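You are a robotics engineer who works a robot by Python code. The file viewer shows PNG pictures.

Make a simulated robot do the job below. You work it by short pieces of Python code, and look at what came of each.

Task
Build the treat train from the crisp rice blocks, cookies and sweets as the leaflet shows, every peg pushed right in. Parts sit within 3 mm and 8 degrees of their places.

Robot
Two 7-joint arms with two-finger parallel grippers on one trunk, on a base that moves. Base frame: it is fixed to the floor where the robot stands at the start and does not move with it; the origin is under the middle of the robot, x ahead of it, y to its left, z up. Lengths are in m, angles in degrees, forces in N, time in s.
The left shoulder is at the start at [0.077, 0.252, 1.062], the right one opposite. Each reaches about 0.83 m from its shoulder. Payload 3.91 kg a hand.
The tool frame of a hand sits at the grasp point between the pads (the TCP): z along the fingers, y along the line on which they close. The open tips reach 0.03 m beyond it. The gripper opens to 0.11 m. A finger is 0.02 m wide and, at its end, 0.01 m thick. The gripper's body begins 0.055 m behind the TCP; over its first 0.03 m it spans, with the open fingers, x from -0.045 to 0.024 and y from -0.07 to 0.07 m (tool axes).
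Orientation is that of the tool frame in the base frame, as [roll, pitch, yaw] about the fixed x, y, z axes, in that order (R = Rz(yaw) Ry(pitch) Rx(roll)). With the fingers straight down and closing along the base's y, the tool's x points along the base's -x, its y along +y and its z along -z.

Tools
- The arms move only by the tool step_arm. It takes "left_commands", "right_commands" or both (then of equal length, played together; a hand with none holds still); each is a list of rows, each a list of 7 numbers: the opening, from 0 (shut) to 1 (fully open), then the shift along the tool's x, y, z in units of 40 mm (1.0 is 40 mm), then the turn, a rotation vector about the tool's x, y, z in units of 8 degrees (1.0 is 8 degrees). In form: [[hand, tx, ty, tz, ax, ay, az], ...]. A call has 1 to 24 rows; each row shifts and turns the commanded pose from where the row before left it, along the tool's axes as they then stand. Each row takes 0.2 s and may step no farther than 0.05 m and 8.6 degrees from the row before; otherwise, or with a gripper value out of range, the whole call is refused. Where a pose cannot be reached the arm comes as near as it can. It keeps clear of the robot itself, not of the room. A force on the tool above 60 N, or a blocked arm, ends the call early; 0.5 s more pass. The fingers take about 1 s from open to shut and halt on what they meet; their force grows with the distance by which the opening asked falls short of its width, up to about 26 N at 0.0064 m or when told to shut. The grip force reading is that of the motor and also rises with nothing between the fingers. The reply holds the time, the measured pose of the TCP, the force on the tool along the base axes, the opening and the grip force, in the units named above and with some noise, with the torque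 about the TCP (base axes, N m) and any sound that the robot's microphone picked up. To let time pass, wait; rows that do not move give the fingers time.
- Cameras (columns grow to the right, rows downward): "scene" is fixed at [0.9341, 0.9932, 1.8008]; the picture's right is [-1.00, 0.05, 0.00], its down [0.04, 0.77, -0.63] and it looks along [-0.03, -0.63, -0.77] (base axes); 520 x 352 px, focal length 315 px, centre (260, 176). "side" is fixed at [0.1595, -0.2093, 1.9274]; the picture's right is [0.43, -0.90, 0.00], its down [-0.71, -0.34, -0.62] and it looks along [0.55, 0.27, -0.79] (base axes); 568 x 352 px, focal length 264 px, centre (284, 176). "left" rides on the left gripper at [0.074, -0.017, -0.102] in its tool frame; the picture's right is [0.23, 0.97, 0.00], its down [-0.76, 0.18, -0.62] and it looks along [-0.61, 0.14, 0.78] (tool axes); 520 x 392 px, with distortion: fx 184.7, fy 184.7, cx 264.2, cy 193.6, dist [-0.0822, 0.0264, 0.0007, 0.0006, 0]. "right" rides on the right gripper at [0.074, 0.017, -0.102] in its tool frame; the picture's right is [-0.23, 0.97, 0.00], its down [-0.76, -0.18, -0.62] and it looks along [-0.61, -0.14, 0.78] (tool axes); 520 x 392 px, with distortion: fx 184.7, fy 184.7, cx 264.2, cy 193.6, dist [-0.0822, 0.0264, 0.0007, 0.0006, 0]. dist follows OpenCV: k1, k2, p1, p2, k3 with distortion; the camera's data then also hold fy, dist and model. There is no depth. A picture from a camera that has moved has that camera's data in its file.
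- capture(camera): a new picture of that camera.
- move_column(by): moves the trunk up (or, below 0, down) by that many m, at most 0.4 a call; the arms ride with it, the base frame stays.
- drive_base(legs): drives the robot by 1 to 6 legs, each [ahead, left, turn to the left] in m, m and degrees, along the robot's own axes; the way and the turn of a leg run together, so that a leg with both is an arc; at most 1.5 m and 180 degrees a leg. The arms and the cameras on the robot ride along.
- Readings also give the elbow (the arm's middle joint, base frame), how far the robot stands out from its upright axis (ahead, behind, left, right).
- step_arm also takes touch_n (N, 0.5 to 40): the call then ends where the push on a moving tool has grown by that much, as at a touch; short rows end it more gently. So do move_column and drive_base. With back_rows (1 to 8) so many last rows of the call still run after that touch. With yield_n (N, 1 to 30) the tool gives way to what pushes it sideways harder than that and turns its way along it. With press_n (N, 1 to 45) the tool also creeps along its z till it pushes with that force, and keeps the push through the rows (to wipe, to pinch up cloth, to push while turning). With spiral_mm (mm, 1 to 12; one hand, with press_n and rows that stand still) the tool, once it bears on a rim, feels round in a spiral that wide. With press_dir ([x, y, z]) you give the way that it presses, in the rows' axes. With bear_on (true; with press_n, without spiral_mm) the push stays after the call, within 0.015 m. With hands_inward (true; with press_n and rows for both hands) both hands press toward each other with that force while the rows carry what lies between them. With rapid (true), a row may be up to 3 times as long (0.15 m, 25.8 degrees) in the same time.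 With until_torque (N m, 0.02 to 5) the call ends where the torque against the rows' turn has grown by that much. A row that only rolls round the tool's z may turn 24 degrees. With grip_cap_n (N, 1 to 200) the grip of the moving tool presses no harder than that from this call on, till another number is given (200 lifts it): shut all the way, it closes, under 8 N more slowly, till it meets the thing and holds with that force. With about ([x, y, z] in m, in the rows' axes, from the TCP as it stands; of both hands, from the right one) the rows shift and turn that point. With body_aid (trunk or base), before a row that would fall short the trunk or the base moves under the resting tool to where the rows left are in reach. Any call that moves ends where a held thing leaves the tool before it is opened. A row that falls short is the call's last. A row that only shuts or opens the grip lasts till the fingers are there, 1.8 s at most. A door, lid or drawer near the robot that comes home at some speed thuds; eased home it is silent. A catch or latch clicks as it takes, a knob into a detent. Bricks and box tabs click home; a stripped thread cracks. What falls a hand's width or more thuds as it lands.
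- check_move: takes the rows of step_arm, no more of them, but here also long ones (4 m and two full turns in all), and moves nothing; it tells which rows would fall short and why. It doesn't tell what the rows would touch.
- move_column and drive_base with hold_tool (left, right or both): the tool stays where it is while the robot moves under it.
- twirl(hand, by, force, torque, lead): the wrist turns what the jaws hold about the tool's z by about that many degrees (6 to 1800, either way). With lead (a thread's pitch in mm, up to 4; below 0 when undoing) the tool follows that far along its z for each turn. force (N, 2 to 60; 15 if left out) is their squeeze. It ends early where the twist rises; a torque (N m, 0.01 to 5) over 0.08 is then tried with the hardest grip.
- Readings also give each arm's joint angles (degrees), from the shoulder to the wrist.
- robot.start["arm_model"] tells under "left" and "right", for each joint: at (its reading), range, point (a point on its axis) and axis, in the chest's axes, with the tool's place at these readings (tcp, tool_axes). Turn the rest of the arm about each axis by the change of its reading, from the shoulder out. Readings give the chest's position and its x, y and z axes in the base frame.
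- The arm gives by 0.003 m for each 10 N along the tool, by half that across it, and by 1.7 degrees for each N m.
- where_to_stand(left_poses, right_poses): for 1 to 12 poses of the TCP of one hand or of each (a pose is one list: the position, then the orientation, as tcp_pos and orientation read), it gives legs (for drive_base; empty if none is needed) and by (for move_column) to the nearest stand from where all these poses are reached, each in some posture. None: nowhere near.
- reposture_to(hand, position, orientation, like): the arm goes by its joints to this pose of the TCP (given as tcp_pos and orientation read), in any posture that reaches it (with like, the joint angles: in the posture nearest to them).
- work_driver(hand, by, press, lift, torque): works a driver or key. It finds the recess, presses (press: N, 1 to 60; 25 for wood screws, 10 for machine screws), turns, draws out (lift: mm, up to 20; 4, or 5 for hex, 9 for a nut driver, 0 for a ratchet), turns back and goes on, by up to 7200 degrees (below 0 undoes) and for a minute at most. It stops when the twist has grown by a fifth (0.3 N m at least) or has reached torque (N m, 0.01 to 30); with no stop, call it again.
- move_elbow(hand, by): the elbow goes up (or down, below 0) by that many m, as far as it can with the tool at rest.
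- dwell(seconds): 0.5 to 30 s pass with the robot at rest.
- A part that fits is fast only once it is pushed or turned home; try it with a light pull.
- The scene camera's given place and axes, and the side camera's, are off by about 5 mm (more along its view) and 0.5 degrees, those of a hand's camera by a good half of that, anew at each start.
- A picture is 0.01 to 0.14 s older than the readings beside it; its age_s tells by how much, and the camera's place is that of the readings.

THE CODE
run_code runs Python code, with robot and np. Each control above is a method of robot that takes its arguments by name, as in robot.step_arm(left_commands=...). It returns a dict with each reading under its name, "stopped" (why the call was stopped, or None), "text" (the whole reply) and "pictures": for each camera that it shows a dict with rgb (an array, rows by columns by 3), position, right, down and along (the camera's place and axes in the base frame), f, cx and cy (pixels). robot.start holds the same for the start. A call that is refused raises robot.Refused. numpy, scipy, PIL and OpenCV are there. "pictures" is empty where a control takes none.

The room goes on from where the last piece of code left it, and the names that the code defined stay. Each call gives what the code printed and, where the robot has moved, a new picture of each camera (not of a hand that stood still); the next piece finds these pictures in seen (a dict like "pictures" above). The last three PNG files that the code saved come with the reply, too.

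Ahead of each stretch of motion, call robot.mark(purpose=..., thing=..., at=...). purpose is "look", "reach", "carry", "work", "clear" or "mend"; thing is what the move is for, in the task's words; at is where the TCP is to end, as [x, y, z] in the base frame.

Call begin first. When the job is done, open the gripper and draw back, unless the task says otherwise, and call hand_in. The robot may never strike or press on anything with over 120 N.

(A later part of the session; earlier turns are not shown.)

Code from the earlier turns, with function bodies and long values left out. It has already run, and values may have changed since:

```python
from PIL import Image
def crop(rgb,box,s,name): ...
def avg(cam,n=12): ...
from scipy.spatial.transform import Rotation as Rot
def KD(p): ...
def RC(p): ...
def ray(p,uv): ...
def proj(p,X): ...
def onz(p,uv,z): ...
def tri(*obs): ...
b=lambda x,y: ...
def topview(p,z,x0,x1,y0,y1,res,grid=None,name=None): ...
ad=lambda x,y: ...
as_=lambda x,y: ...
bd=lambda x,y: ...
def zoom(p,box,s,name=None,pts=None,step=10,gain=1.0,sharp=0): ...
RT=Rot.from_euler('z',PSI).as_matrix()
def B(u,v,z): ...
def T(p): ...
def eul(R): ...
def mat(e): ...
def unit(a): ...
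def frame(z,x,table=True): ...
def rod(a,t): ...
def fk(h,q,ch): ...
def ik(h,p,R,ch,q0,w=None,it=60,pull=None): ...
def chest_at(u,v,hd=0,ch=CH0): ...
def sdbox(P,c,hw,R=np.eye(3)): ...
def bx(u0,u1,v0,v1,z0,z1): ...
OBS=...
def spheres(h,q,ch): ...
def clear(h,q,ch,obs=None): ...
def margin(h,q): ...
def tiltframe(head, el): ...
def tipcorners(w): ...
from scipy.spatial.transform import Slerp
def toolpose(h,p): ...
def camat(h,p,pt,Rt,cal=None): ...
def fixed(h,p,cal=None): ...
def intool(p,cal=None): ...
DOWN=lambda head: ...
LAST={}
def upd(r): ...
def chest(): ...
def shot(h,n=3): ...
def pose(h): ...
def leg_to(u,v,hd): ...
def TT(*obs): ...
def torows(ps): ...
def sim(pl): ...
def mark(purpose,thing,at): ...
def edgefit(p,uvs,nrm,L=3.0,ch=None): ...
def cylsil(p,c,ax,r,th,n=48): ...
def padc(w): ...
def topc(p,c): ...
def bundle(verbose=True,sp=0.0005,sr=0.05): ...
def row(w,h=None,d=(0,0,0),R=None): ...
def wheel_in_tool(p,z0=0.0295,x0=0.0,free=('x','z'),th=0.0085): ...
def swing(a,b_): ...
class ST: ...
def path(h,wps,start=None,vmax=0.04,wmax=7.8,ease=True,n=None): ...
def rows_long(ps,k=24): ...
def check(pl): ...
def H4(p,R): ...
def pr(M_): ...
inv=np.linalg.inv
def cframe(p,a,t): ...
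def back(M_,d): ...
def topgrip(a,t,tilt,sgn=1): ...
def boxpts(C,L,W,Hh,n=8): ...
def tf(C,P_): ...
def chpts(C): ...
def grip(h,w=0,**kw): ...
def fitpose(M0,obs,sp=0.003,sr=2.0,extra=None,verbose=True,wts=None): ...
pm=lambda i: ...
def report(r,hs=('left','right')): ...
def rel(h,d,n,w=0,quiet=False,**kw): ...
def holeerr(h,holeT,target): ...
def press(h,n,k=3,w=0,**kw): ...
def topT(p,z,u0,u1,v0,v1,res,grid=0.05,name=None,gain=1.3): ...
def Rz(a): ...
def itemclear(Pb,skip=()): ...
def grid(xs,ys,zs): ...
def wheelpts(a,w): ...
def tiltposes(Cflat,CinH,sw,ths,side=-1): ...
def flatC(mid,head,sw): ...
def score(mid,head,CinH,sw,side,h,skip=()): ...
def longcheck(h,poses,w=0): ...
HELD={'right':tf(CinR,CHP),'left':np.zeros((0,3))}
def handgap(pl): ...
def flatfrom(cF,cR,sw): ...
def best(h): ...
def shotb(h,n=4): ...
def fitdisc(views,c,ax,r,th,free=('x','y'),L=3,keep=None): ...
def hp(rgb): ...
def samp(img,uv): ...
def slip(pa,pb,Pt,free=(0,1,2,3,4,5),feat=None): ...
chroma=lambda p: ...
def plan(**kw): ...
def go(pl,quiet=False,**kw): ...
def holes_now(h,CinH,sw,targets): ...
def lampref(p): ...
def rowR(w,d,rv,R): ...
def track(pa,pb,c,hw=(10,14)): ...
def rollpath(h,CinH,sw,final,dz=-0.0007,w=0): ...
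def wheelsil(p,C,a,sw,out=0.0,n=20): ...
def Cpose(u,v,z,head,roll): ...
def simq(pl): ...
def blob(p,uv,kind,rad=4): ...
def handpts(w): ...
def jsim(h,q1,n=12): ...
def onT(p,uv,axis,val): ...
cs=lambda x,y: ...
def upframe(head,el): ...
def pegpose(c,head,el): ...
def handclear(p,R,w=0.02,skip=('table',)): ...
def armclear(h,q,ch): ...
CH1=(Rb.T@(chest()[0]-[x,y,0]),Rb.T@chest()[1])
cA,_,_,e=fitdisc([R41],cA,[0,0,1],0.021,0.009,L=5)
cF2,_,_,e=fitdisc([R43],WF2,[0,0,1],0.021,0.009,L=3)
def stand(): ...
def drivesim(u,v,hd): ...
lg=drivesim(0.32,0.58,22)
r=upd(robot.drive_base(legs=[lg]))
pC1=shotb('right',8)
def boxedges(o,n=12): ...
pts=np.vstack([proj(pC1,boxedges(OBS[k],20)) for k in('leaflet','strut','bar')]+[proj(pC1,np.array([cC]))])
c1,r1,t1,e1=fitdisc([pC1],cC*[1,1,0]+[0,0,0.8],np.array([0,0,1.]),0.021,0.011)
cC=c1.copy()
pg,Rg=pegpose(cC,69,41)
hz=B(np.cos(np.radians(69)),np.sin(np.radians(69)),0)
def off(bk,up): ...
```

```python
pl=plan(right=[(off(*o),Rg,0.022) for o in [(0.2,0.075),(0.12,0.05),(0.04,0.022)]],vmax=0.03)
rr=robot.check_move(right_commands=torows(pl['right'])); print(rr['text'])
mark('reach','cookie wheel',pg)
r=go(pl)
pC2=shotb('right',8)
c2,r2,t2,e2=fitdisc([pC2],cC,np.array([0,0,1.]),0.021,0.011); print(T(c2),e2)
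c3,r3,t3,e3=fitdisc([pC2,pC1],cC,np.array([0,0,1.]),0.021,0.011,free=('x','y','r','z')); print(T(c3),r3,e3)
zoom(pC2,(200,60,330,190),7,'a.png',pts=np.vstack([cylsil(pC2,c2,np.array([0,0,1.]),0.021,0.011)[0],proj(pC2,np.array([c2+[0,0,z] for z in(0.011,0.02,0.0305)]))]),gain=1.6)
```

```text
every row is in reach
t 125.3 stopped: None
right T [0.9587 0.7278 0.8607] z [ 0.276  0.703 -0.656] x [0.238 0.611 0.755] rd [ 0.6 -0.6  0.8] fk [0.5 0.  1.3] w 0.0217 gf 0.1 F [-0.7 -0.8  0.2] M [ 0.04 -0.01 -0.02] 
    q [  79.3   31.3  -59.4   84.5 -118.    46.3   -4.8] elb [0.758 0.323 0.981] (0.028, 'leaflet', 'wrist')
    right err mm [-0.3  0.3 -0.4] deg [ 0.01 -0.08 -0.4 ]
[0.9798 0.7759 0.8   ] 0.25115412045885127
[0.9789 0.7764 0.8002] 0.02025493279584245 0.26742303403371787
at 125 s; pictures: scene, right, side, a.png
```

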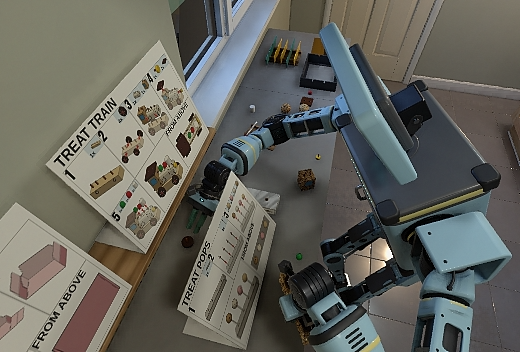

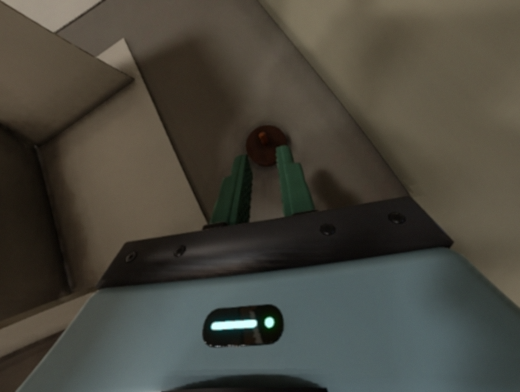

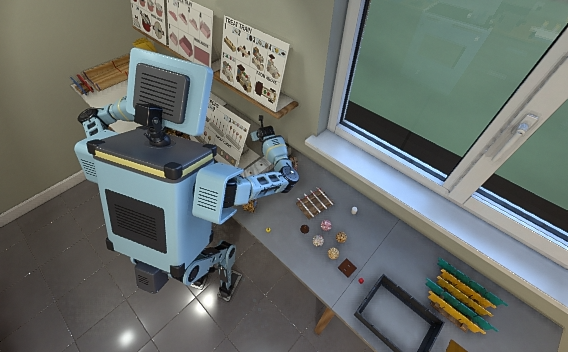

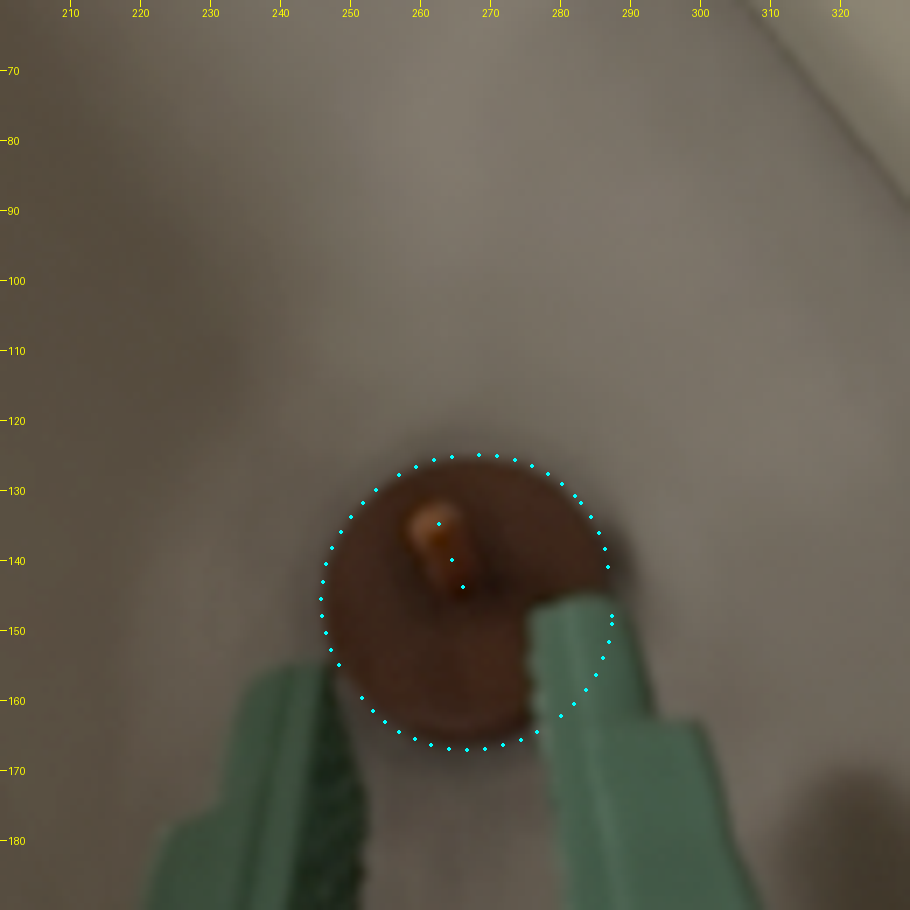

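```python
cC=B(0.9794,0.7760,0.8); pg,Rg=pegpose(cC,69,41)
pl=plan(right=[(pg+[0,0,0.0005],Rg,0.022)],vmax=0.015)
r=go(pl)
pC3=shotb('right',8)
zoom(pC3,(200,100,330,230),7,'a.png',pts=np.vstack([cylsil(pC3,cC,np.array([0,0,1.]),0.0205,0.011)[0],proj(pC3,np.array([cC+[0,0,z] for z in(0.011,0.02,0.0305)]))]),gain=1.6)
print(tf(inv(H4(*best('right'))),[cC+[0,0,0.011],cC+[0,0,0.0305]]))
```

```text
t 126.6 stopped: None
right T [0.9746 0.7622 0.8406] z [ 0.266  0.706 -0.657] x [0.234 0.614 0.754] rd [ 0.4  0.  -0.4] fk [ 0.1  0.4 -1. ] w 0.0217 gf 0.0 F [-0.5 -0.  -0.1] M [0.   0.02 0.  ] 
    q [  80.8   24.   -60.5   72.9 -116.1   43.5  -10.8] elb [0.758 0.367 0.973] (0.019, 'strut', 'body')
    right err mm [ 0.5 -0.6 -0.2] deg [-0.01  0.13  0.24]
[[-0.0128 -0.0005  0.0303]
 [ 0.0019 -0.0006  0.0175]]
at 127 s; pictures: scene, right, side, a.png
```

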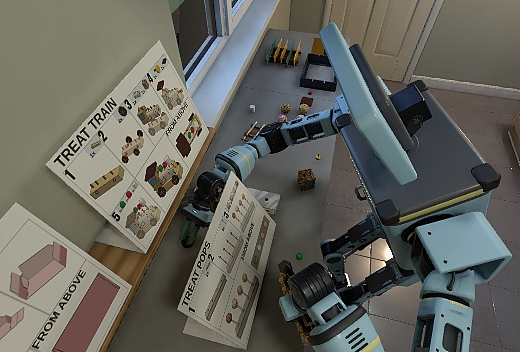

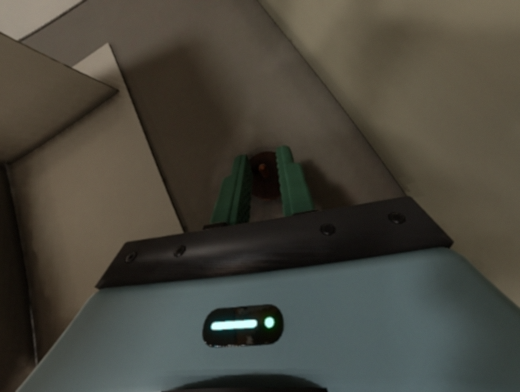

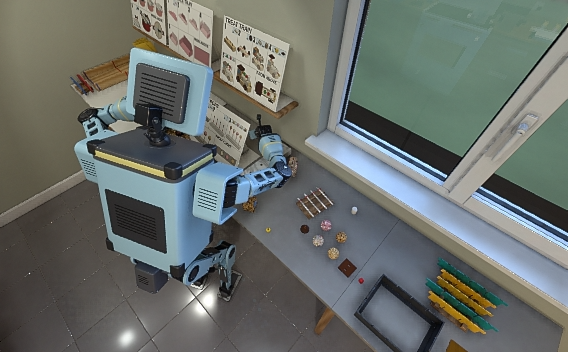

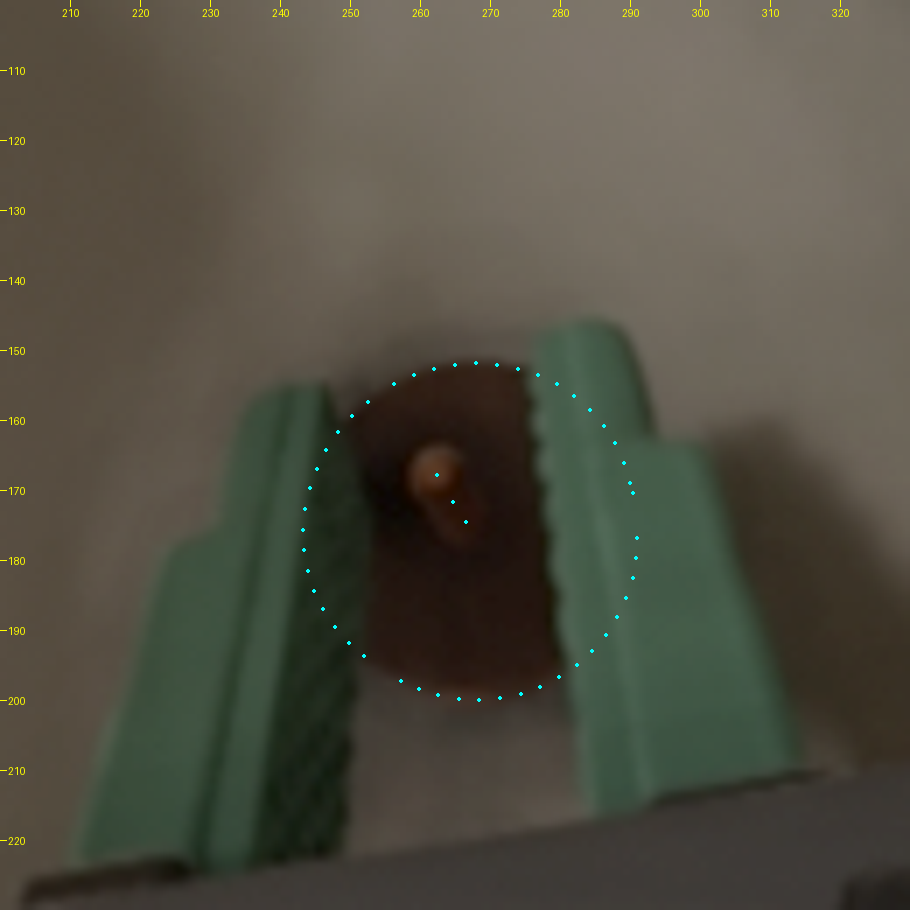

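```python
r=grip('right',0)
TC0=H4(*best('right')); WinR=inv(TC0)@H4(cC,RT); print(WinR.round(4))
pC4=shotb('right',8)
w_=r['right_gripper_width']
if 0.003<w_<0.008:
    mark('carry','cookie wheel',B(0.594,0.171,0.84))
    pl=plan(right=[(off(0.006,0.012),Rg,0),(off(0.04,0.03),Rg,0)],vmax=0.015); r=go(pl)
pC5=shotb('right',8)
a_=zoom(pC4,(220,120,320,220),6,None,gain=1.7); b_=zoom(pC5,(220,120,320,220),6,None,gain=1.7)
im=Image.new('RGB',(1200,600)); im.paste(a_,(0,0)); im.paste(b_,(600,0)); im.save('a.png')
```

```text
t 127.4 stopped: None
right T [0.9752 0.7602 0.8396] z [ 0.267  0.705 -0.657] x [0.232 0.614 0.754] rd [0.7 0.6 1.4] fk [0.1 1.6 1. ] w 0.005 gf 25.9 F [-0.6 -0.2  0.6] M [-0.04  0.03 -0.03] 
    q [  80.8   24.1  -60.4   73.  -116.1   43.5  -10.8] elb [0.757 0.366 0.974] (0.02, 'strut', 'body')
[[ 0.232   0.6143  0.7542 -0.0206]
 [ 0.9354 -0.3535  0.0002 -0.0017]
 [ 0.2668  0.7055 -0.6566  0.0385]
 [ 0.      0.      0.      1.    ]]
t 129.2 stopped: None
right T [0.959  0.7247 0.8696] z [ 0.268  0.705 -0.657] x [0.234 0.613 0.754] rd [-0.4  0.9  1.2] fk [ 0.9  1.1 -0.3] w 0.005 gf 25.8 F [-0.1 -0.6 -1.2] M [ 0.01 -0.01 -0.01] 
    q [  79.8   31.7  -59.    85.  -117.1   47.2   -5.4] elb [0.756 0.324 0.979] (0.026, 'bracket', 'wrist')
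    right err mm [-0.8 -0.1  0.1] deg [-0.02  0.06  0.17]
at 129 s; pictures: scene, right, side, a.png
```

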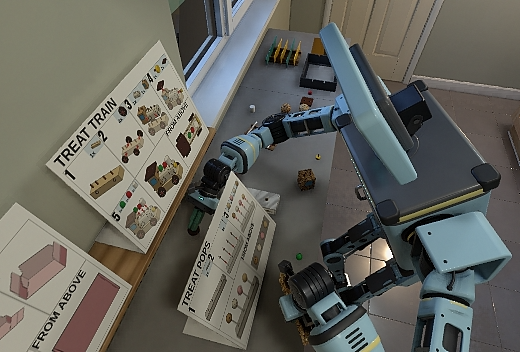

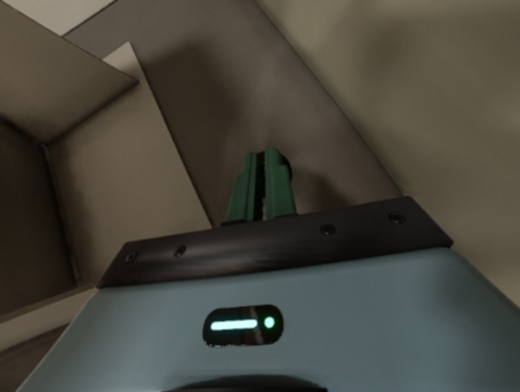

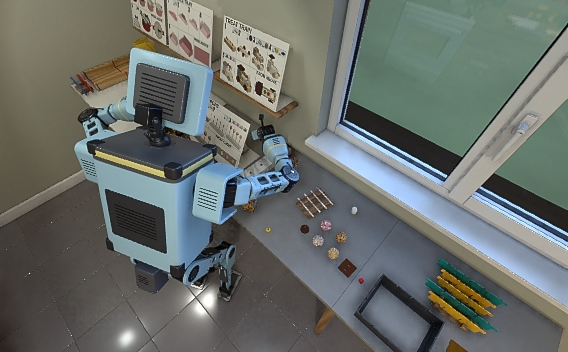

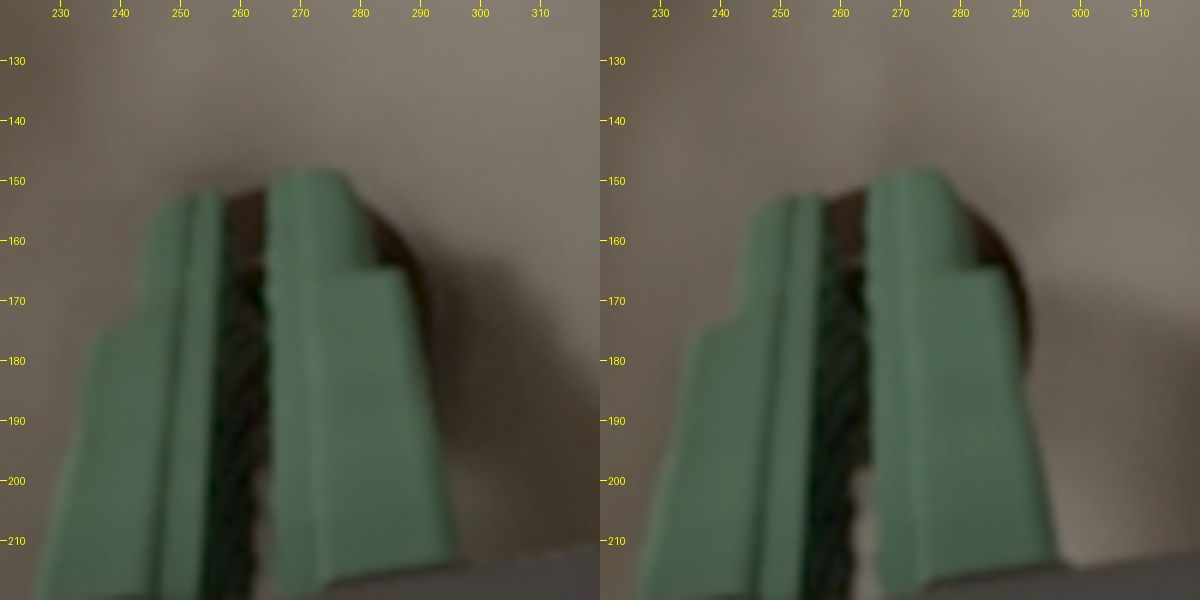

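```python
print([j['range'] for j in robot.start['arm_model']['right']['joints']] if 'joints' in robot.start['arm_model']['right'] else robot.start['arm_model']['right'])
ang=np.linspace(0,2*np.pi,16,endpoint=False)
WPT=np.vstack([np.stack([0.0205*np.cos(ang),0.0205*np.sin(ang),0*ang+z],1) for z in(0,0.011)])
HELD['right']=tf(WinR,WPT)
cF2T=T(cF2) if abs(T(cF2)[0]-0.6974)<0.01 else cF2; print(cF2,T(cF2))
cR2=cF2-0.1048*B(np.cos(np.radians(-10)),np.sin(np.radians(-10)),0); print(T(cR2))
def placeC(hd): return H4(cR2*[1,1,0]+[0,0,0.8],RT@Rz(hd-69))@inv(WinR)
for st in [(0.23,0.2,0),(0.2,0.25,0),(0.2,0.3,0),(0.23,0.3,0),(0.17,0.2,0)]:
    ch=chest_at(*st,CH1)
    for hd in(50,60,70,80,90,100):
        M=placeC(hd); q=np.array([69,82,-48,127,-93,41,-6.]); 
        p0,R0,_,_=fk('right',q,ch); sl=Slerp([0,1],Rot.from_matrix([R0,M[:3,:3]]))
        for t in np.linspace(0,1,12): q,e=ik('right',p0+t*(M[:3,3]-p0),sl(t).as_matrix(),ch,q)
        print(st,hd,itemclear(tf(M,handpts(0.022))),q.round(),round(e,4),clear('right',q,ch))
```

```text
{'at': [130.5, 27.88, -58.33, 121.62, -63.08, 115.16, -78.05], 'range': [[-66.0, 170.0], [-23.0, 147.0], [-147.0, 147.0], [2.0, 144.0], [-164.0, 164.0], [-115.0, 115.0], [-172.0, 172.0]], 'point': [[0.02, -0.182, 0.0], [0.02, -0.252, 0.0], [0.0871, -0.2987, 0.0573], [0.2426, -0.385, 0.2108], [0.2213, -0.2981, 0.2613], [0.1408, -0.113, 0.3154], [0.1702, -0.1131, 0.2689]], 'axis': [[0.0, -1.0, 0.0], [0.6494, 0.0, -0.7604], [0.6722, -0.4676, 0.5741], [-0.7394, -0.4641, 0.4877], [-0.3851, 0.8858, 0.2591], [-0.8272, -0.2068, -0.5225], [0.5341, -0.0005, -0.8454]], 'slides': [False, False, False, False, False, False, False], 'tcp': [0.2423, -0.1131, 0.1548], 'tool_axes': [[-0.8454, 0.0003, -0.5341], [0.0005, 1.0, -0.0003], [0.5341, -0.0005, -0.8454]]}
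[ 0.7122 -0.0493  0.8008] [0.6974 0.1526 0.8008]
[0.5942 0.1708 0.8008]
(0.23, 0.2, 0) 50 (0.0534, 'wF') [  52.   40.  -66.  138. -164.   63.   32.] 0.0 (0.048, 'table', 'body')
(0.23, 0.2, 0) 60 (0.0502, 'ball') [  55.   44.  -66.  136. -151.   56.   20.] 0.0 (0.048, 'table', 'body')
(0.23, 0.2, 0) 70 (0.0328, 'ball') [  59.   45.  -66.  133. -136.   50.    6.] 0.0 (0.048, 'table', 'body')
(0.23, 0.2, 0) 80 (0.0172, 'ball') [  63.   46.  -67.  128. -120.   48.  -11.] 0.0 (0.048, 'table', 'body')
(0.23, 0.2, 0) 90 (0.0091, 'ball') [  66.   45.  -67.  124. -106.   50.  -28.] 0.0 (0.048, 'table', 'body')
(0.23, 0.2, 0) 100 (0.0121, 'ball') [ 68.  43. -66. 118. -94.  56. -42.] 0.0 (0.048, 'table', 'body')
(0.2, 0.25, 0) 50 (0.0534, 'wF') [  53.   50.  -61.  136. -154.   54.   28.] 0.0 (0.048, 'table', 'body')
(0.2, 0.25, 0) 60 (0.0502, 'ball') [  57.   52.  -62.  133. -139.   47.   13.] 0.0 (0.048, 'table', 'body')
(0.2, 0.25, 0) 70 (0.0328, 'ball') [  61.   53.  -63.  129. -123.   44.   -5.] 0.0 (0.048, 'table', 'body')
(0.2, 0.25, 0) 80 (0.0172, 'ball') [  64.   53.  -64.  124. -106.   45.  -24.] 0.0 (0.048, 'table', 'body')
(0.2, 0.25, 0) 90 (0.0091, 'ball') [ 66.  51. -63. 119. -94.  51. -40.] 0.0 (0.048, 'table', 'body')
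(0.2, 0.25, 0) 100 (0.0121, 'ball') [ 68.  48. -62. 113. -85.  58. -53.] 0.0 (0.048, 'table', 'body')
(0.2, 0.3, 0) 50 (0.0534, 'wF') [  51.   60.  -59.  137. -149.   45.   25.] 0.0 (0.048, 'table', 'body')
(0.2, 0.3, 0) 60 (0.0502, 'ball') [  55.   62.  -60.  133. -131.   39.    6.] 0.0 (0.048, 'table', 'body')
(0.2, 0.3, 0) 70 (0.0328, 'ball') [  59.   62.  -61.  129. -112.   38.  -15.] 0.0 (0.048, 'table', 'body')
(0.2, 0.3, 0) 80 (0.0172, 'ball') [ 61.  61. -61. 124. -96.  43. -35.] 0.0 (0.048, 'table', 'body')
(0.2, 0.3, 0) 90 (0.0091, 'ball') [ 63.  58. -60. 119. -85.  51. -50.] 0.0 (0.048, 'table', 'body')
(0.2, 0.3, 0) 100 (0.0121, 'ball') [ 66.  55. -59. 113. -78.  60. -61.] 0.0 (0.048, 'table', 'body')
(0.23, 0.3, 0) 50 (0.0534, 'wF') [  47.   63.  -59.  142. -155.   45.   29.] 0.0 (0.048, 'table', 'body')
(0.23, 0.3, 0) 60 (0.0502, 'ball') [  51.   65.  -61.  138. -138.   39.   11.] 0.0 (0.048, 'table', 'body')
(0.23, 0.3, 0) 70 (0.0328, 'ball') [  56.   65.  -62.  134. -118.   37.  -10.] 0.0 (0.048, 'table', 'body')
(0.23, 0.3, 0) 80 (0.0172, 'ball') [  59.   64.  -62.  129. -100.   40.  -31.] 0.0 (0.048, 'table', 'body')
(0.23, 0.3, 0) 90 (0.0091, 'ball') [ 61.  61. -61. 124. -88.  48. -47.] 0.0 (0.048, 'table', 'body')
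(0.23, 0.3, 0) 100 (0.0121, 'ball') [ 63.  58. -60. 119. -80.  57. -59.] 0.0 (0.048, 'table', 'body')
(0.17, 0.2, 0) 50 (0.0534, 'wF') [  58.   39.  -64.  129. -154.   59.   28.] 0.0 (0.048, 'table', 'body')
(0.17, 0.2, 0) 60 (0.0502, 'ball') [  61.   41.  -64.  126. -141.   52.   14.] 0.0 (0.048, 'table', 'body')
(0.17, 0.2, 0) 70 (0.0328, 'ball') [  65.   43.  -65.  122. -126.   48.   -2.] 0.0 (0.048, 'table', 'body')
(0.17, 0.2, 0) 80 (0.0172, 'ball') [  68.   42.  -65.  117. -110.   48.  -20.] 0.0 (0.048, 'table', 'body')
(0.17, 0.2, 0) 90 (0.0091, 'ball') [ 70.  41. -65. 112. -97.  53. -37.] 0.0 (0.048, 'table', 'body')
(0.17, 0.2, 0) 100 (0.0121, 'ball') [ 72.  38. -64. 106. -88.  59. -50.] 0.0 (0.048, 'table', 'body')
at 129 s; pictures: none, as the robot has not moved
```

```python
pl=plan(right=[(off(0.12,0.053),Rg,0),(off(0.2,0.077),Rg,0),(off(0.30,0.125),Rg,0)],vmax=0.032)
q=np.array(LAST['right_joint angles']); worst=[]
for p,R,w in pl['right'][1:]:
    q,e=ik('right',p,R,chest(),q); print(T(p).round(3),handclear(p,R),armclear('right',q,chest()),itemclear(tf(H4(p,R),HELD['right'])),min((round(float(sdbox(tf(H4(p,R),HELD['right'])@RT,*o).min()),3),k) for k,o in OBS.items()))
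    worst.append(min(handclear(p,R)[0],armclear('right',q,chest())[0]))
rr=robot.check_move(right_commands=torows(pl['right'])); print(rr['text'])
if min(worst)>0.017 and 'every row' in rr['text']:
    r=go(pl); lg=drivesim(0.23,0.2,0)
```

```text
[0.956 0.717 0.873] (0.034, 'strut') (0.025, 'bracket', 'wrist') (0.1063, 'bar') (0.032, 'table')
[0.948 0.696 0.879] (0.036, 'bar') (0.024, 'bracket', 'wrist') (0.0853, 'bar') (0.039, 'table')
[0.938 0.669 0.888] (0.039, 'bracket') (0.031, 'bracket', 'wrist') (0.0585, 'bar') (0.047, 'table')
[0.928 0.641 0.896] (0.019, 'bracket') (0.047, 'ledge', 'wrist') (0.0345, 'bar') (0.033, 'bar')
[0.917 0.614 0.904] (0.024, 'bracket') (0.052, 'ledge', 'wrist') (0.0238, 'bar') (0.019, 'bar')
[0.907 0.587 0.913] (0.03, 'bracket') (0.064, 'ledge', 'wrist') (0.0323, 'bar') (0.027, 'bar')
[0.897 0.561 0.924] (0.031, 'ledge') (0.079, 'sill', 'wrist') (0.0427, 'bar') (0.038, 'bar')
[0.887 0.535 0.936] (0.032, 'ledge') (0.088, 'ledge', 'wrist') (0.0547, 'bar') (0.05, 'bar')
[0.877 0.51  0.949] (0.041, 'ledge') (0.101, 'ledge', 'wrist') (0.0682, 'bar') (0.063, 'bar')
[0.87  0.491 0.96 ] (0.056, 'ledge') (0.111, 'sill', 'wrist') (0.0767, 'boiler') (0.075, 'bar')
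[0.867 0.483 0.965] (0.063, 'ledge') (0.115, 'sill', 'wrist') (0.0774, 'boiler') (0.077, 'boiler')
every row is in reach
t 131.8 stopped: None
right T [0.8672 0.4833 0.9649] z [ 0.27   0.705 -0.655] x [0.233 0.612 0.755] rd [-1.5  1.2 -0.3] fk [-0.8  0.4 -0.4] w 0.005 gf 26.1 F [ 1.2 -0.3 -0.3] M [-0.    0.04  0.03] 
    q [ 66.8  82.4 -47.4 124.9 -90.6  39.4 -10.5] elb [0.647 0.092 1.105] (0.064, 'ledge', 'cam')
    right err mm [-0.4  1.  -0.1] deg [ 0.03 -0.07  0.09]
[-0.16094907662407892, -0.3637926767565475, -21.700000000000003] {'left': (0.114, 'strut', 'body'), 'right': (0.063, 'ledge', 'cam')} (0.0652, 'boiler') [array([0.612, 0.469, 0.985]), array([ 0.703, -0.098,  0.966])]
at 132 s; pictures: scene, right, side
```

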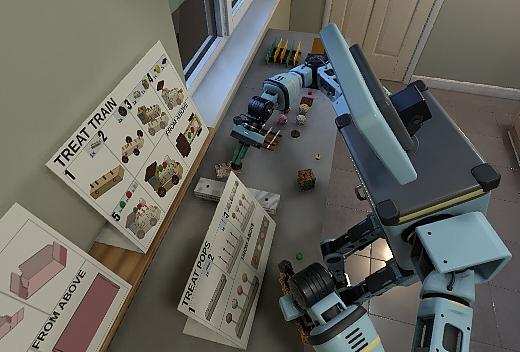

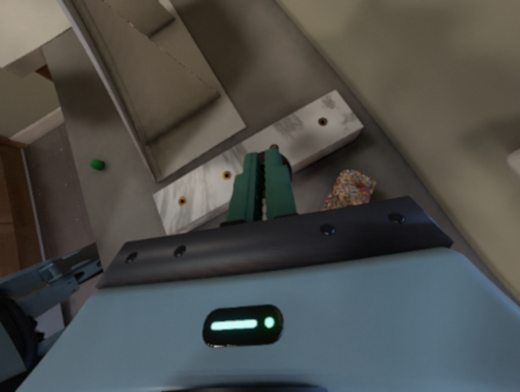

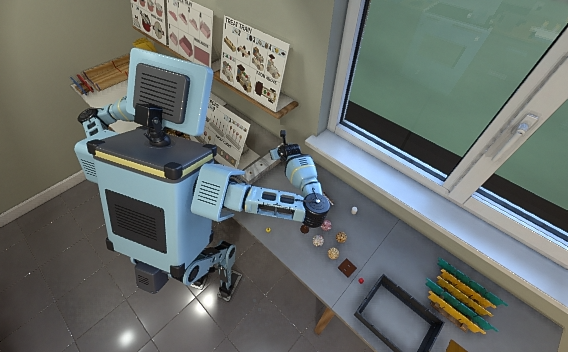

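```python
pB0=shotb('right',8); pLg=shotb('left',6)
mark('carry','cookie wheel',placeC(69)[:3,3])
r=upd(robot.drive_base(legs=[lg])); report(r); print(stand())
pB1=shotb('right',8)
zoom(pB0,(310,150,400,220),10,'a.png',gain=1.4)
```

```text
t 156.5 stopped: None
left T [0.6062 0.4712 0.9847] z [ 0. -0. -1.] x [ 0.179 -0.984  0.   ] rd [ 0.  -1.4 -0.2] fk [-1.  -1.1 -1. ] w 0.0336 gf 26.1 F [-0.1 -0.5 -1.1] M [ 0.04  0.   -0.03] 
    q [ 99.6  62.  -64.4 131.4 -88.7 103.2 -12.4] elb [0.461 0.736 1.102] (0.163, 'cab', 'body')
right T [ 0.7027 -0.0934  0.9642] z [ 0.511  0.558 -0.654] x [0.441 0.484 0.756] rd [-0.1 -1.3  0.6] fk [ 0.4 -1.1 -0. ] w 0.005 gf 26.2 F [-0.5 -0.4 -0.1] M [-0.02 -0.01  0.02] 
    q [ 66.8  82.2 -47.4 124.8 -90.8  39.5 -10.4] elb [ 0.356 -0.378  1.106] (0.172, 'table', 'body')
(np.float64(0.22914655262782094), np.float64(0.19797120350895803), np.float64(0.7000000000000011))
at 157 s; pictures: scene, right, left, side, a.png
```

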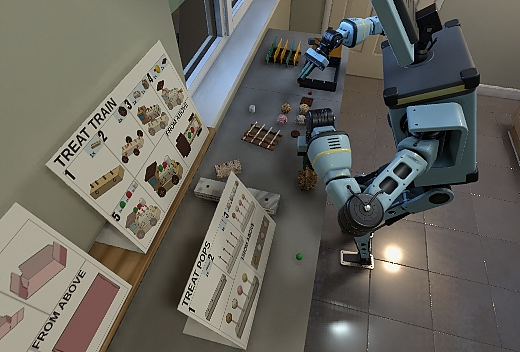

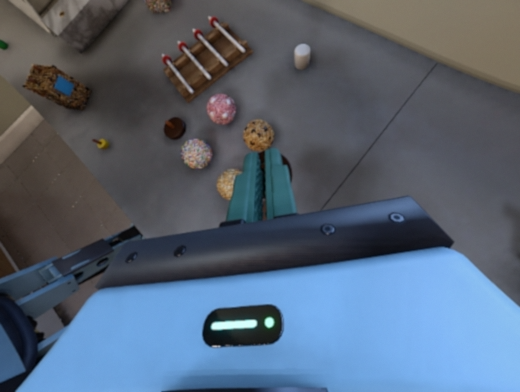

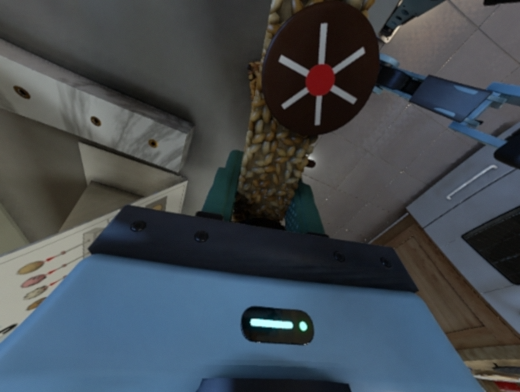

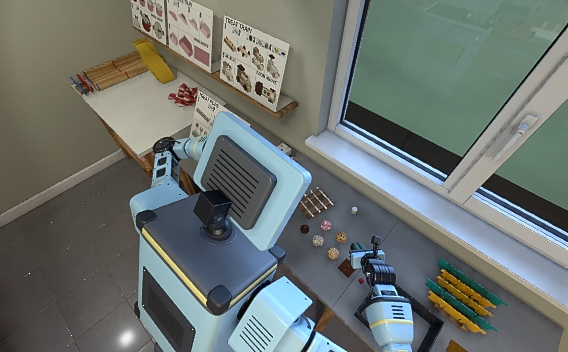

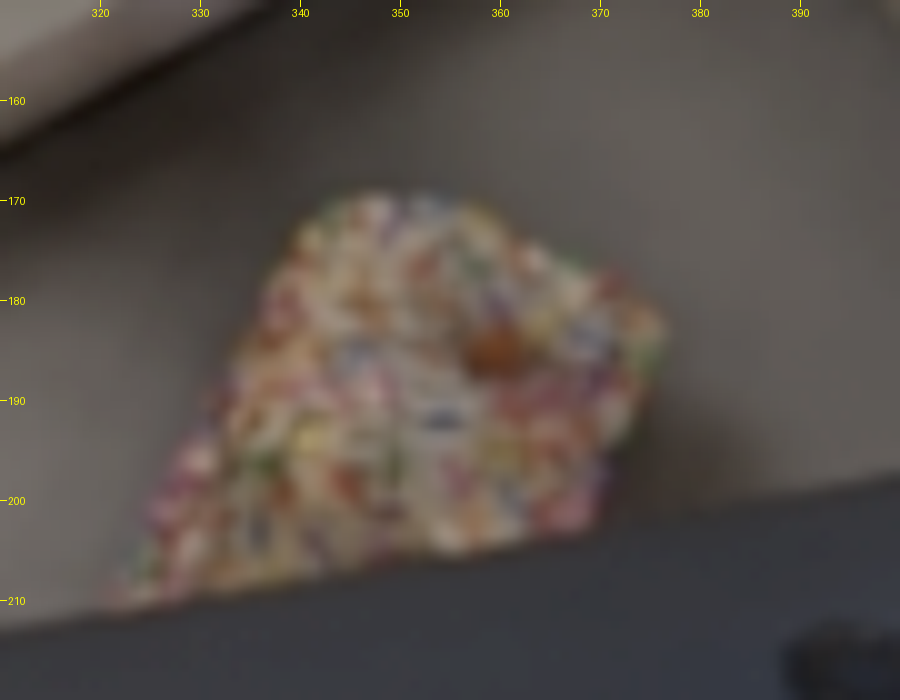

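```python
WinR[:3,3]=[-0.0211,0,0.0375]
M=placeC(69); pm,Rm=pr(M)
pl=plan(right=[(B(0.61,0.08,0.925),RT@Rz(-5)@RT.T@Rm,0),(pm+[0,0,0.012],Rm,0)],vmax=0.04)
simq(pl); g=handgap(pl)
rr=robot.check_move(right_commands=torows(pl['right'])); print(rr['text'])
if g>0.05 and 'every row' in rr['text']:
    r=go(pl)
    pC6=shotb('right',8)
    cA,_,_,e=fitdisc([pC6],cF2*[1,1,0]+[0,0,0.8],np.array([0,0,1.]),0.0205,0.011); print(T(cA),e)
    uv=proj(pC6,np.array([cA]))[0].astype(int)
    zoom(pC6,(uv[0]-45,uv[1]-45,uv[0]+45,uv[1]+45),9,'a.png',pts=np.vstack([cylsil(pC6,cA,np.array([0,0,1.]),0.0205,0.011)[0],proj(pC6,np.array([cA+[0,0,z] for z in(0.011,0.02,0.0305)]))]),gain=1.6)
    print(T((H4(*best('right'))@WinR)[:3,3]))
```

```text
[ 67.  82. -48. 127. -93.  40.  -9.] 0.0 [ 0.36 -0.38  1.1 ] (0.172, 'table', 'body')
   [  67.   77.  -49.  135. -103.   43.    1.] 0.0 [ 0.37 -0.37  1.08] (0.165, 'table', 'body')
   [  66.   68.  -53.  141. -115.   48.    8.] 0.0 [ 0.4  -0.35  1.04] (0.147, 'table', 'body')
   [  64.   56.  -58.  141. -125.   53.   11.] 0.0 [ 0.44 -0.31  0.99] (0.119, 'table', 'body')
   [  60.   47.  -64.  136. -136.   53.   10.] 0.0 [ 0.44 -0.28  0.94] (0.07, 'table', 'body')
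   [  60.   45.  -65.  134. -137.   53.    9.] 0.0 [ 0.45 -0.27  0.94] (0.06, 'table', 'body')
hand gap 0.206 items (0.0404, 'ball')
every row is in reach
t 159.7 stopped: None
right T [0.5894 0.1568 0.8515] z [ 0.262  0.706 -0.658] x [0.234 0.615 0.753] rd [-0.6 -0.1  0.4] fk [-0.1  0.3  0.2] w 0.005 gf 25.7 F [0.  0.  0.5] M [-0.01 -0.02  0.02] 
    q [  59.6   45.3  -64.7  134.1 -136.4   52.6    8.5] elb [ 0.445 -0.269  0.937] (0.059, 'table', 'body')
    right err mm [ 0.1 -0.5 -0.4] deg [-0.04  0.27  0.16]
[0.6972 0.1521 0.8   ] 0.19305601778249776
Traceback (most recent call last):
  File "code101", line 12, in <module>
    zoom(pC6,(uv[0]-45,uv[1]-45,uv[0]+45,uv[1]+45),9,'a.png',pts=np.vstack([cylsil(pC6,cA,np.array([0,0,1.]),0.0205,0.011)[0],proj(pC6,np.array([cA+[0,0,z] for z in(0.011,0.02,0.0305)]))]),gain=1.6)
              ~~^^^
IndexError: invalid index to scalar variable.
at 160 s; pictures: scene, right, side
```

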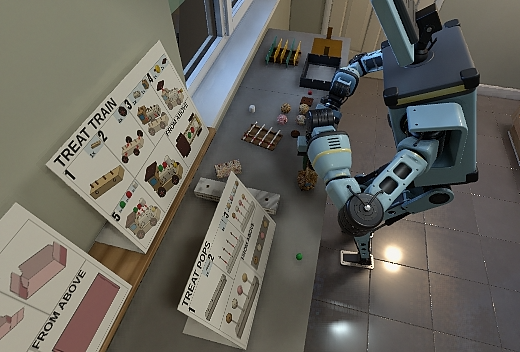

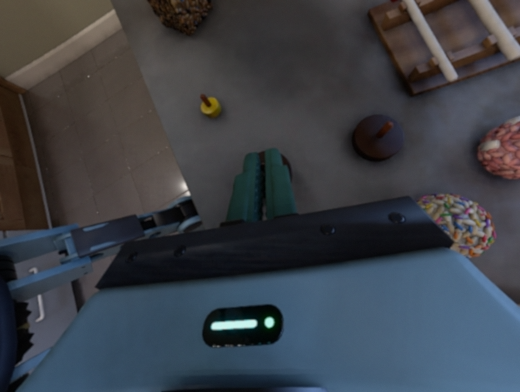

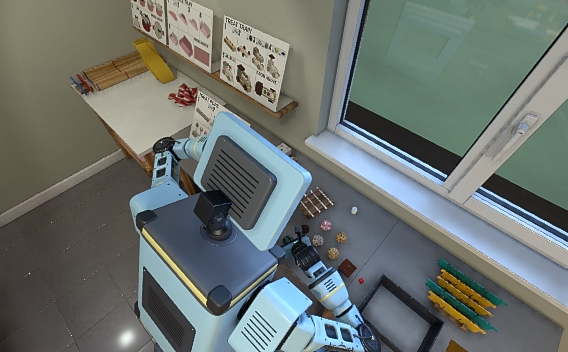

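```python
def pj(p,X): return np.array(proj(p,np.array(X).reshape(-1,3))).reshape(-1,2)
def zat(p,X,hw,s,name,pts=None,gain=1.5,**kw):
    uv=pj(p,X)[0].astype(int); return zoom(p,(uv[0]-hw,uv[1]-hw,uv[0]+hw,uv[1]+hw),s,name,pts=pts,gain=gain,**kw)
UP=np.array([0,0,1.])
zat(pC6,cA,40,11,'a.png',pts=np.vstack([cylsil(pC6,cA,UP,0.0205,0.011)[0],pj(pC6,[cA+[0,0,z] for z in(0.011,0.02,0.0305)])]))
Wn=(H4(pC6['tp'],pC6['tR'])@WinR); print(T(Wn[:3,3]),T(Wn[:3,2]),np.linalg.norm((Wn[:3,3]-cA)[:2]))
```

```text
[0.5941 0.1703 0.8115] [0.0046 0.0006 1.    ] 0.1046986050732743
at 160 s; pictures: a.png
```

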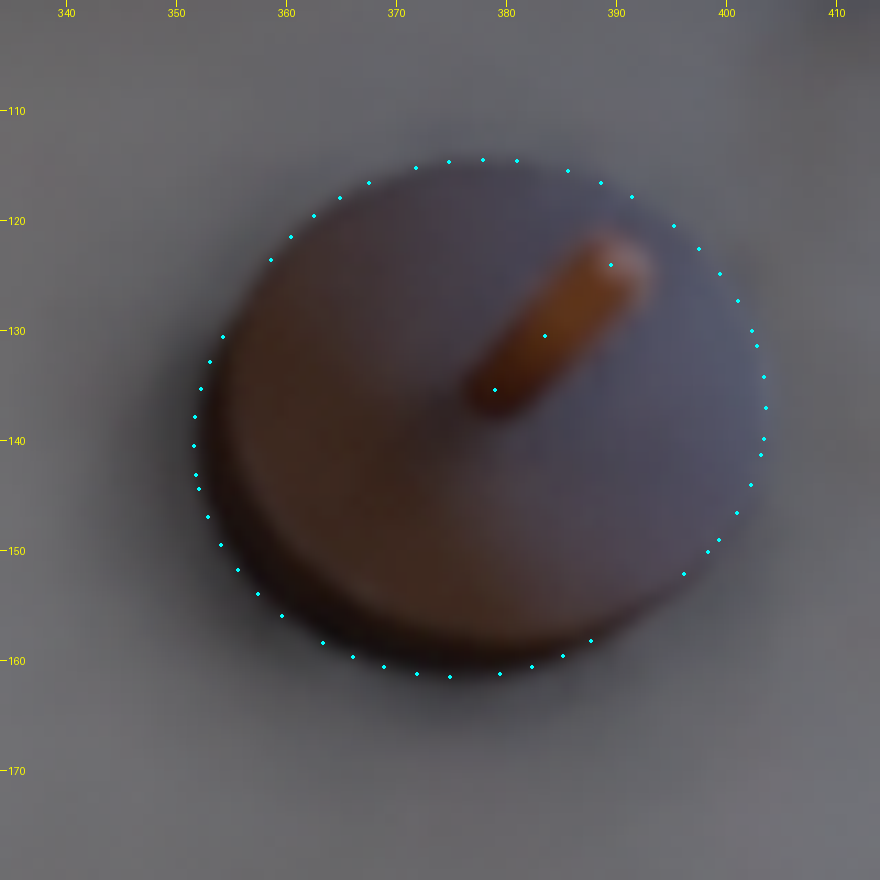

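```python
mark('carry','cookie wheel',pm)
p,R=pose('right')
rows=[row(0,d=[0,0,-0.004],R=R)]*2+[row(0,d=[0,0,-0.001],R=R)]*6
r=upd(robot.step_arm(right_commands=rows,touch_n=2.5)); report(r,['right'])
pC7=shotb('right',8)
cA2,_,_,e=fitdisc([pC7],cA,UP,0.0205,0.011); Wn=(H4(pC7['tp'],pC7['tR'])@WinR); print(T(cA2),e,T(Wn[:3,3]),np.linalg.norm((Wn[:3,3]-cA2)[:2]))
```

```text
t 161.9 stopped: stopped in row 8 (right hand): the force on the tool changed by as much as was asked; the commanded pose now lies on the row's line, as far along as the tool got
right T [0.5892 0.1553 0.8404] z [ 0.263  0.706 -0.657] x [0.233 0.614 0.754] rd [ 1.6  1.6 -0.2] fk [ 0.4  1.1 -0.4] w 0.005 gf 26.0 F [0.7 0.1 0.3] M [0.02 0.02 0.  ] 
    q [  58.3   45.3  -65.1  132.8 -137.3   51.1    7.4] elb [ 0.442 -0.268  0.933] (0.047, 'table', 'body')
[0.698  0.1522 0.8   ] 0.3043906014582787 [0.5948 0.1697 0.8001] 0.10471329181948434
at 162 s; pictures: scene, right, side
```

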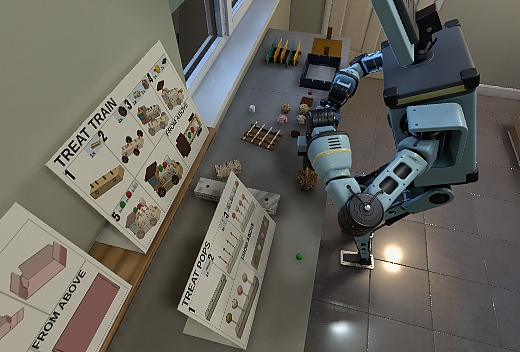

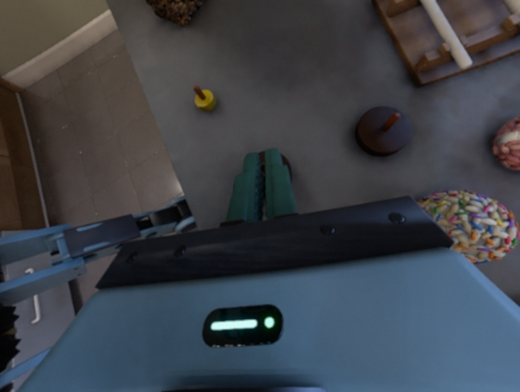

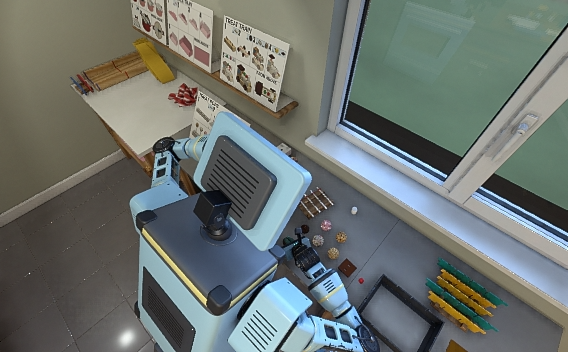

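```python
mark('clear','cookie wheel',B(0.63,0.02,0.93))
r=upd(robot.step_arm(right_commands=[row(0.010),row(0.024)])); report(r,['right'])
pC8=shotb('right',8)
cA3,_,_,e=fitdisc([pC8],cA,UP,0.0205,0.011); print(T(cA3),e)
Wn=(H4(pC8['tp'],pC8['tR'])@WinR); cc=Wn[:3,3]*[1,1,0]+[0,0,0.8]
zat(pC8,cc+[0,0,0.011],40,11,'a.png',pts=np.vstack([cylsil(pC8,cc,UP,0.0205,0.011)[0],pj(pC8,[cc+[0,0,z] for z in(0.011,0.02,0.0305)])]))
for hd,el,P in[(85,45,(0.63,0.02,0.93)),(95,45,(0.64,0.02,0.92)),(90,55,(0.64,0.02,0.93))]:
    pl=plan(right=[(pm-0.02*hz+[0,0,0.035],Rm,0.024),(B(*P),upframe(hd,el),0.068)]); simq(pl); handgap(pl)
```

```text
t 162.9 stopped: None
right T [0.5893 0.1553 0.8403] z [ 0.263  0.706 -0.657] x [0.233 0.615 0.754] rd [ 1.6  1.5 -0.3] fk [ 0.8  0.8 -0.8] w 0.0234 gf 0.1 F [-0.2 -0.5  0. ] M [-0.02  0.02 -0.04] 
    q [  58.3   45.3  -65.1  132.7 -137.3   51.1    7.4] elb [ 0.442 -0.268  0.933] (0.047, 'table', 'body')
[0.698  0.1521 0.8   ] 0.2515245561156654
   [  59.   47.  -64.  135. -136.   52.    8.] 0.0 [ 0.44 -0.27  0.94] (0.061, 'table', 'body')
   [  67.   57.  -61.  139. -117.   52.   -1.] 0.0 [ 0.44 -0.31  1.  ] (0.112, 'table', 'body')
   [ 74.  67. -58. 130. -85.  54. -31.] 0.0 [ 0.42 -0.35  1.05] (0.141, 'table', 'body')
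   [ 74.  68. -57. 127. -80.  56. -37.] 0.0 [ 0.42 -0.35  1.05] (0.142, 'table', 'body')
hand gap 0.209 items (0.0343, 'ball')
   [  59.   47.  -64.  135. -136.   52.    8.] 0.0 [ 0.44 -0.27  0.94] (0.061, 'table', 'body')
   [  69.   57.  -62.  137. -112.   51.   -7.] 0.0 [ 0.44 -0.31  1.  ] (0.109, 'table', 'body')
   [ 76.  63. -59. 124. -78.  59. -44.] 0.0 [ 0.44 -0.34  1.04] (0.132, 'table', 'body')
   [ 76.  63. -59. 120. -74.  62. -51.] 0.0 [ 0.44 -0.34  1.04] (0.132, 'table', 'body')
hand gap 0.209 items (0.0343, 'ball')
   [  59.   46.  -64.  135. -137.   52.    8.] 0.0 [ 0.44 -0.27  0.94] (0.059, 'table', 'body')
   [  67.   53.  -62.  139. -122.   56.    3.] 0.0 [ 0.45 -0.3   0.98] (0.106, 'table', 'body')
   [ 78.  60. -60. 133. -95.  62. -19.] 0.0 [ 0.45 -0.33  1.04] (0.145, 'table', 'body')
   [ 81.  62. -59. 124. -85.  69. -35.] 0.0 [ 0.45 -0.33  1.05] (0.155, 'table', 'body')
hand gap 0.21 items (0.0343, 'ball')
at 163 s; pictures: scene, right, side, a.png
```

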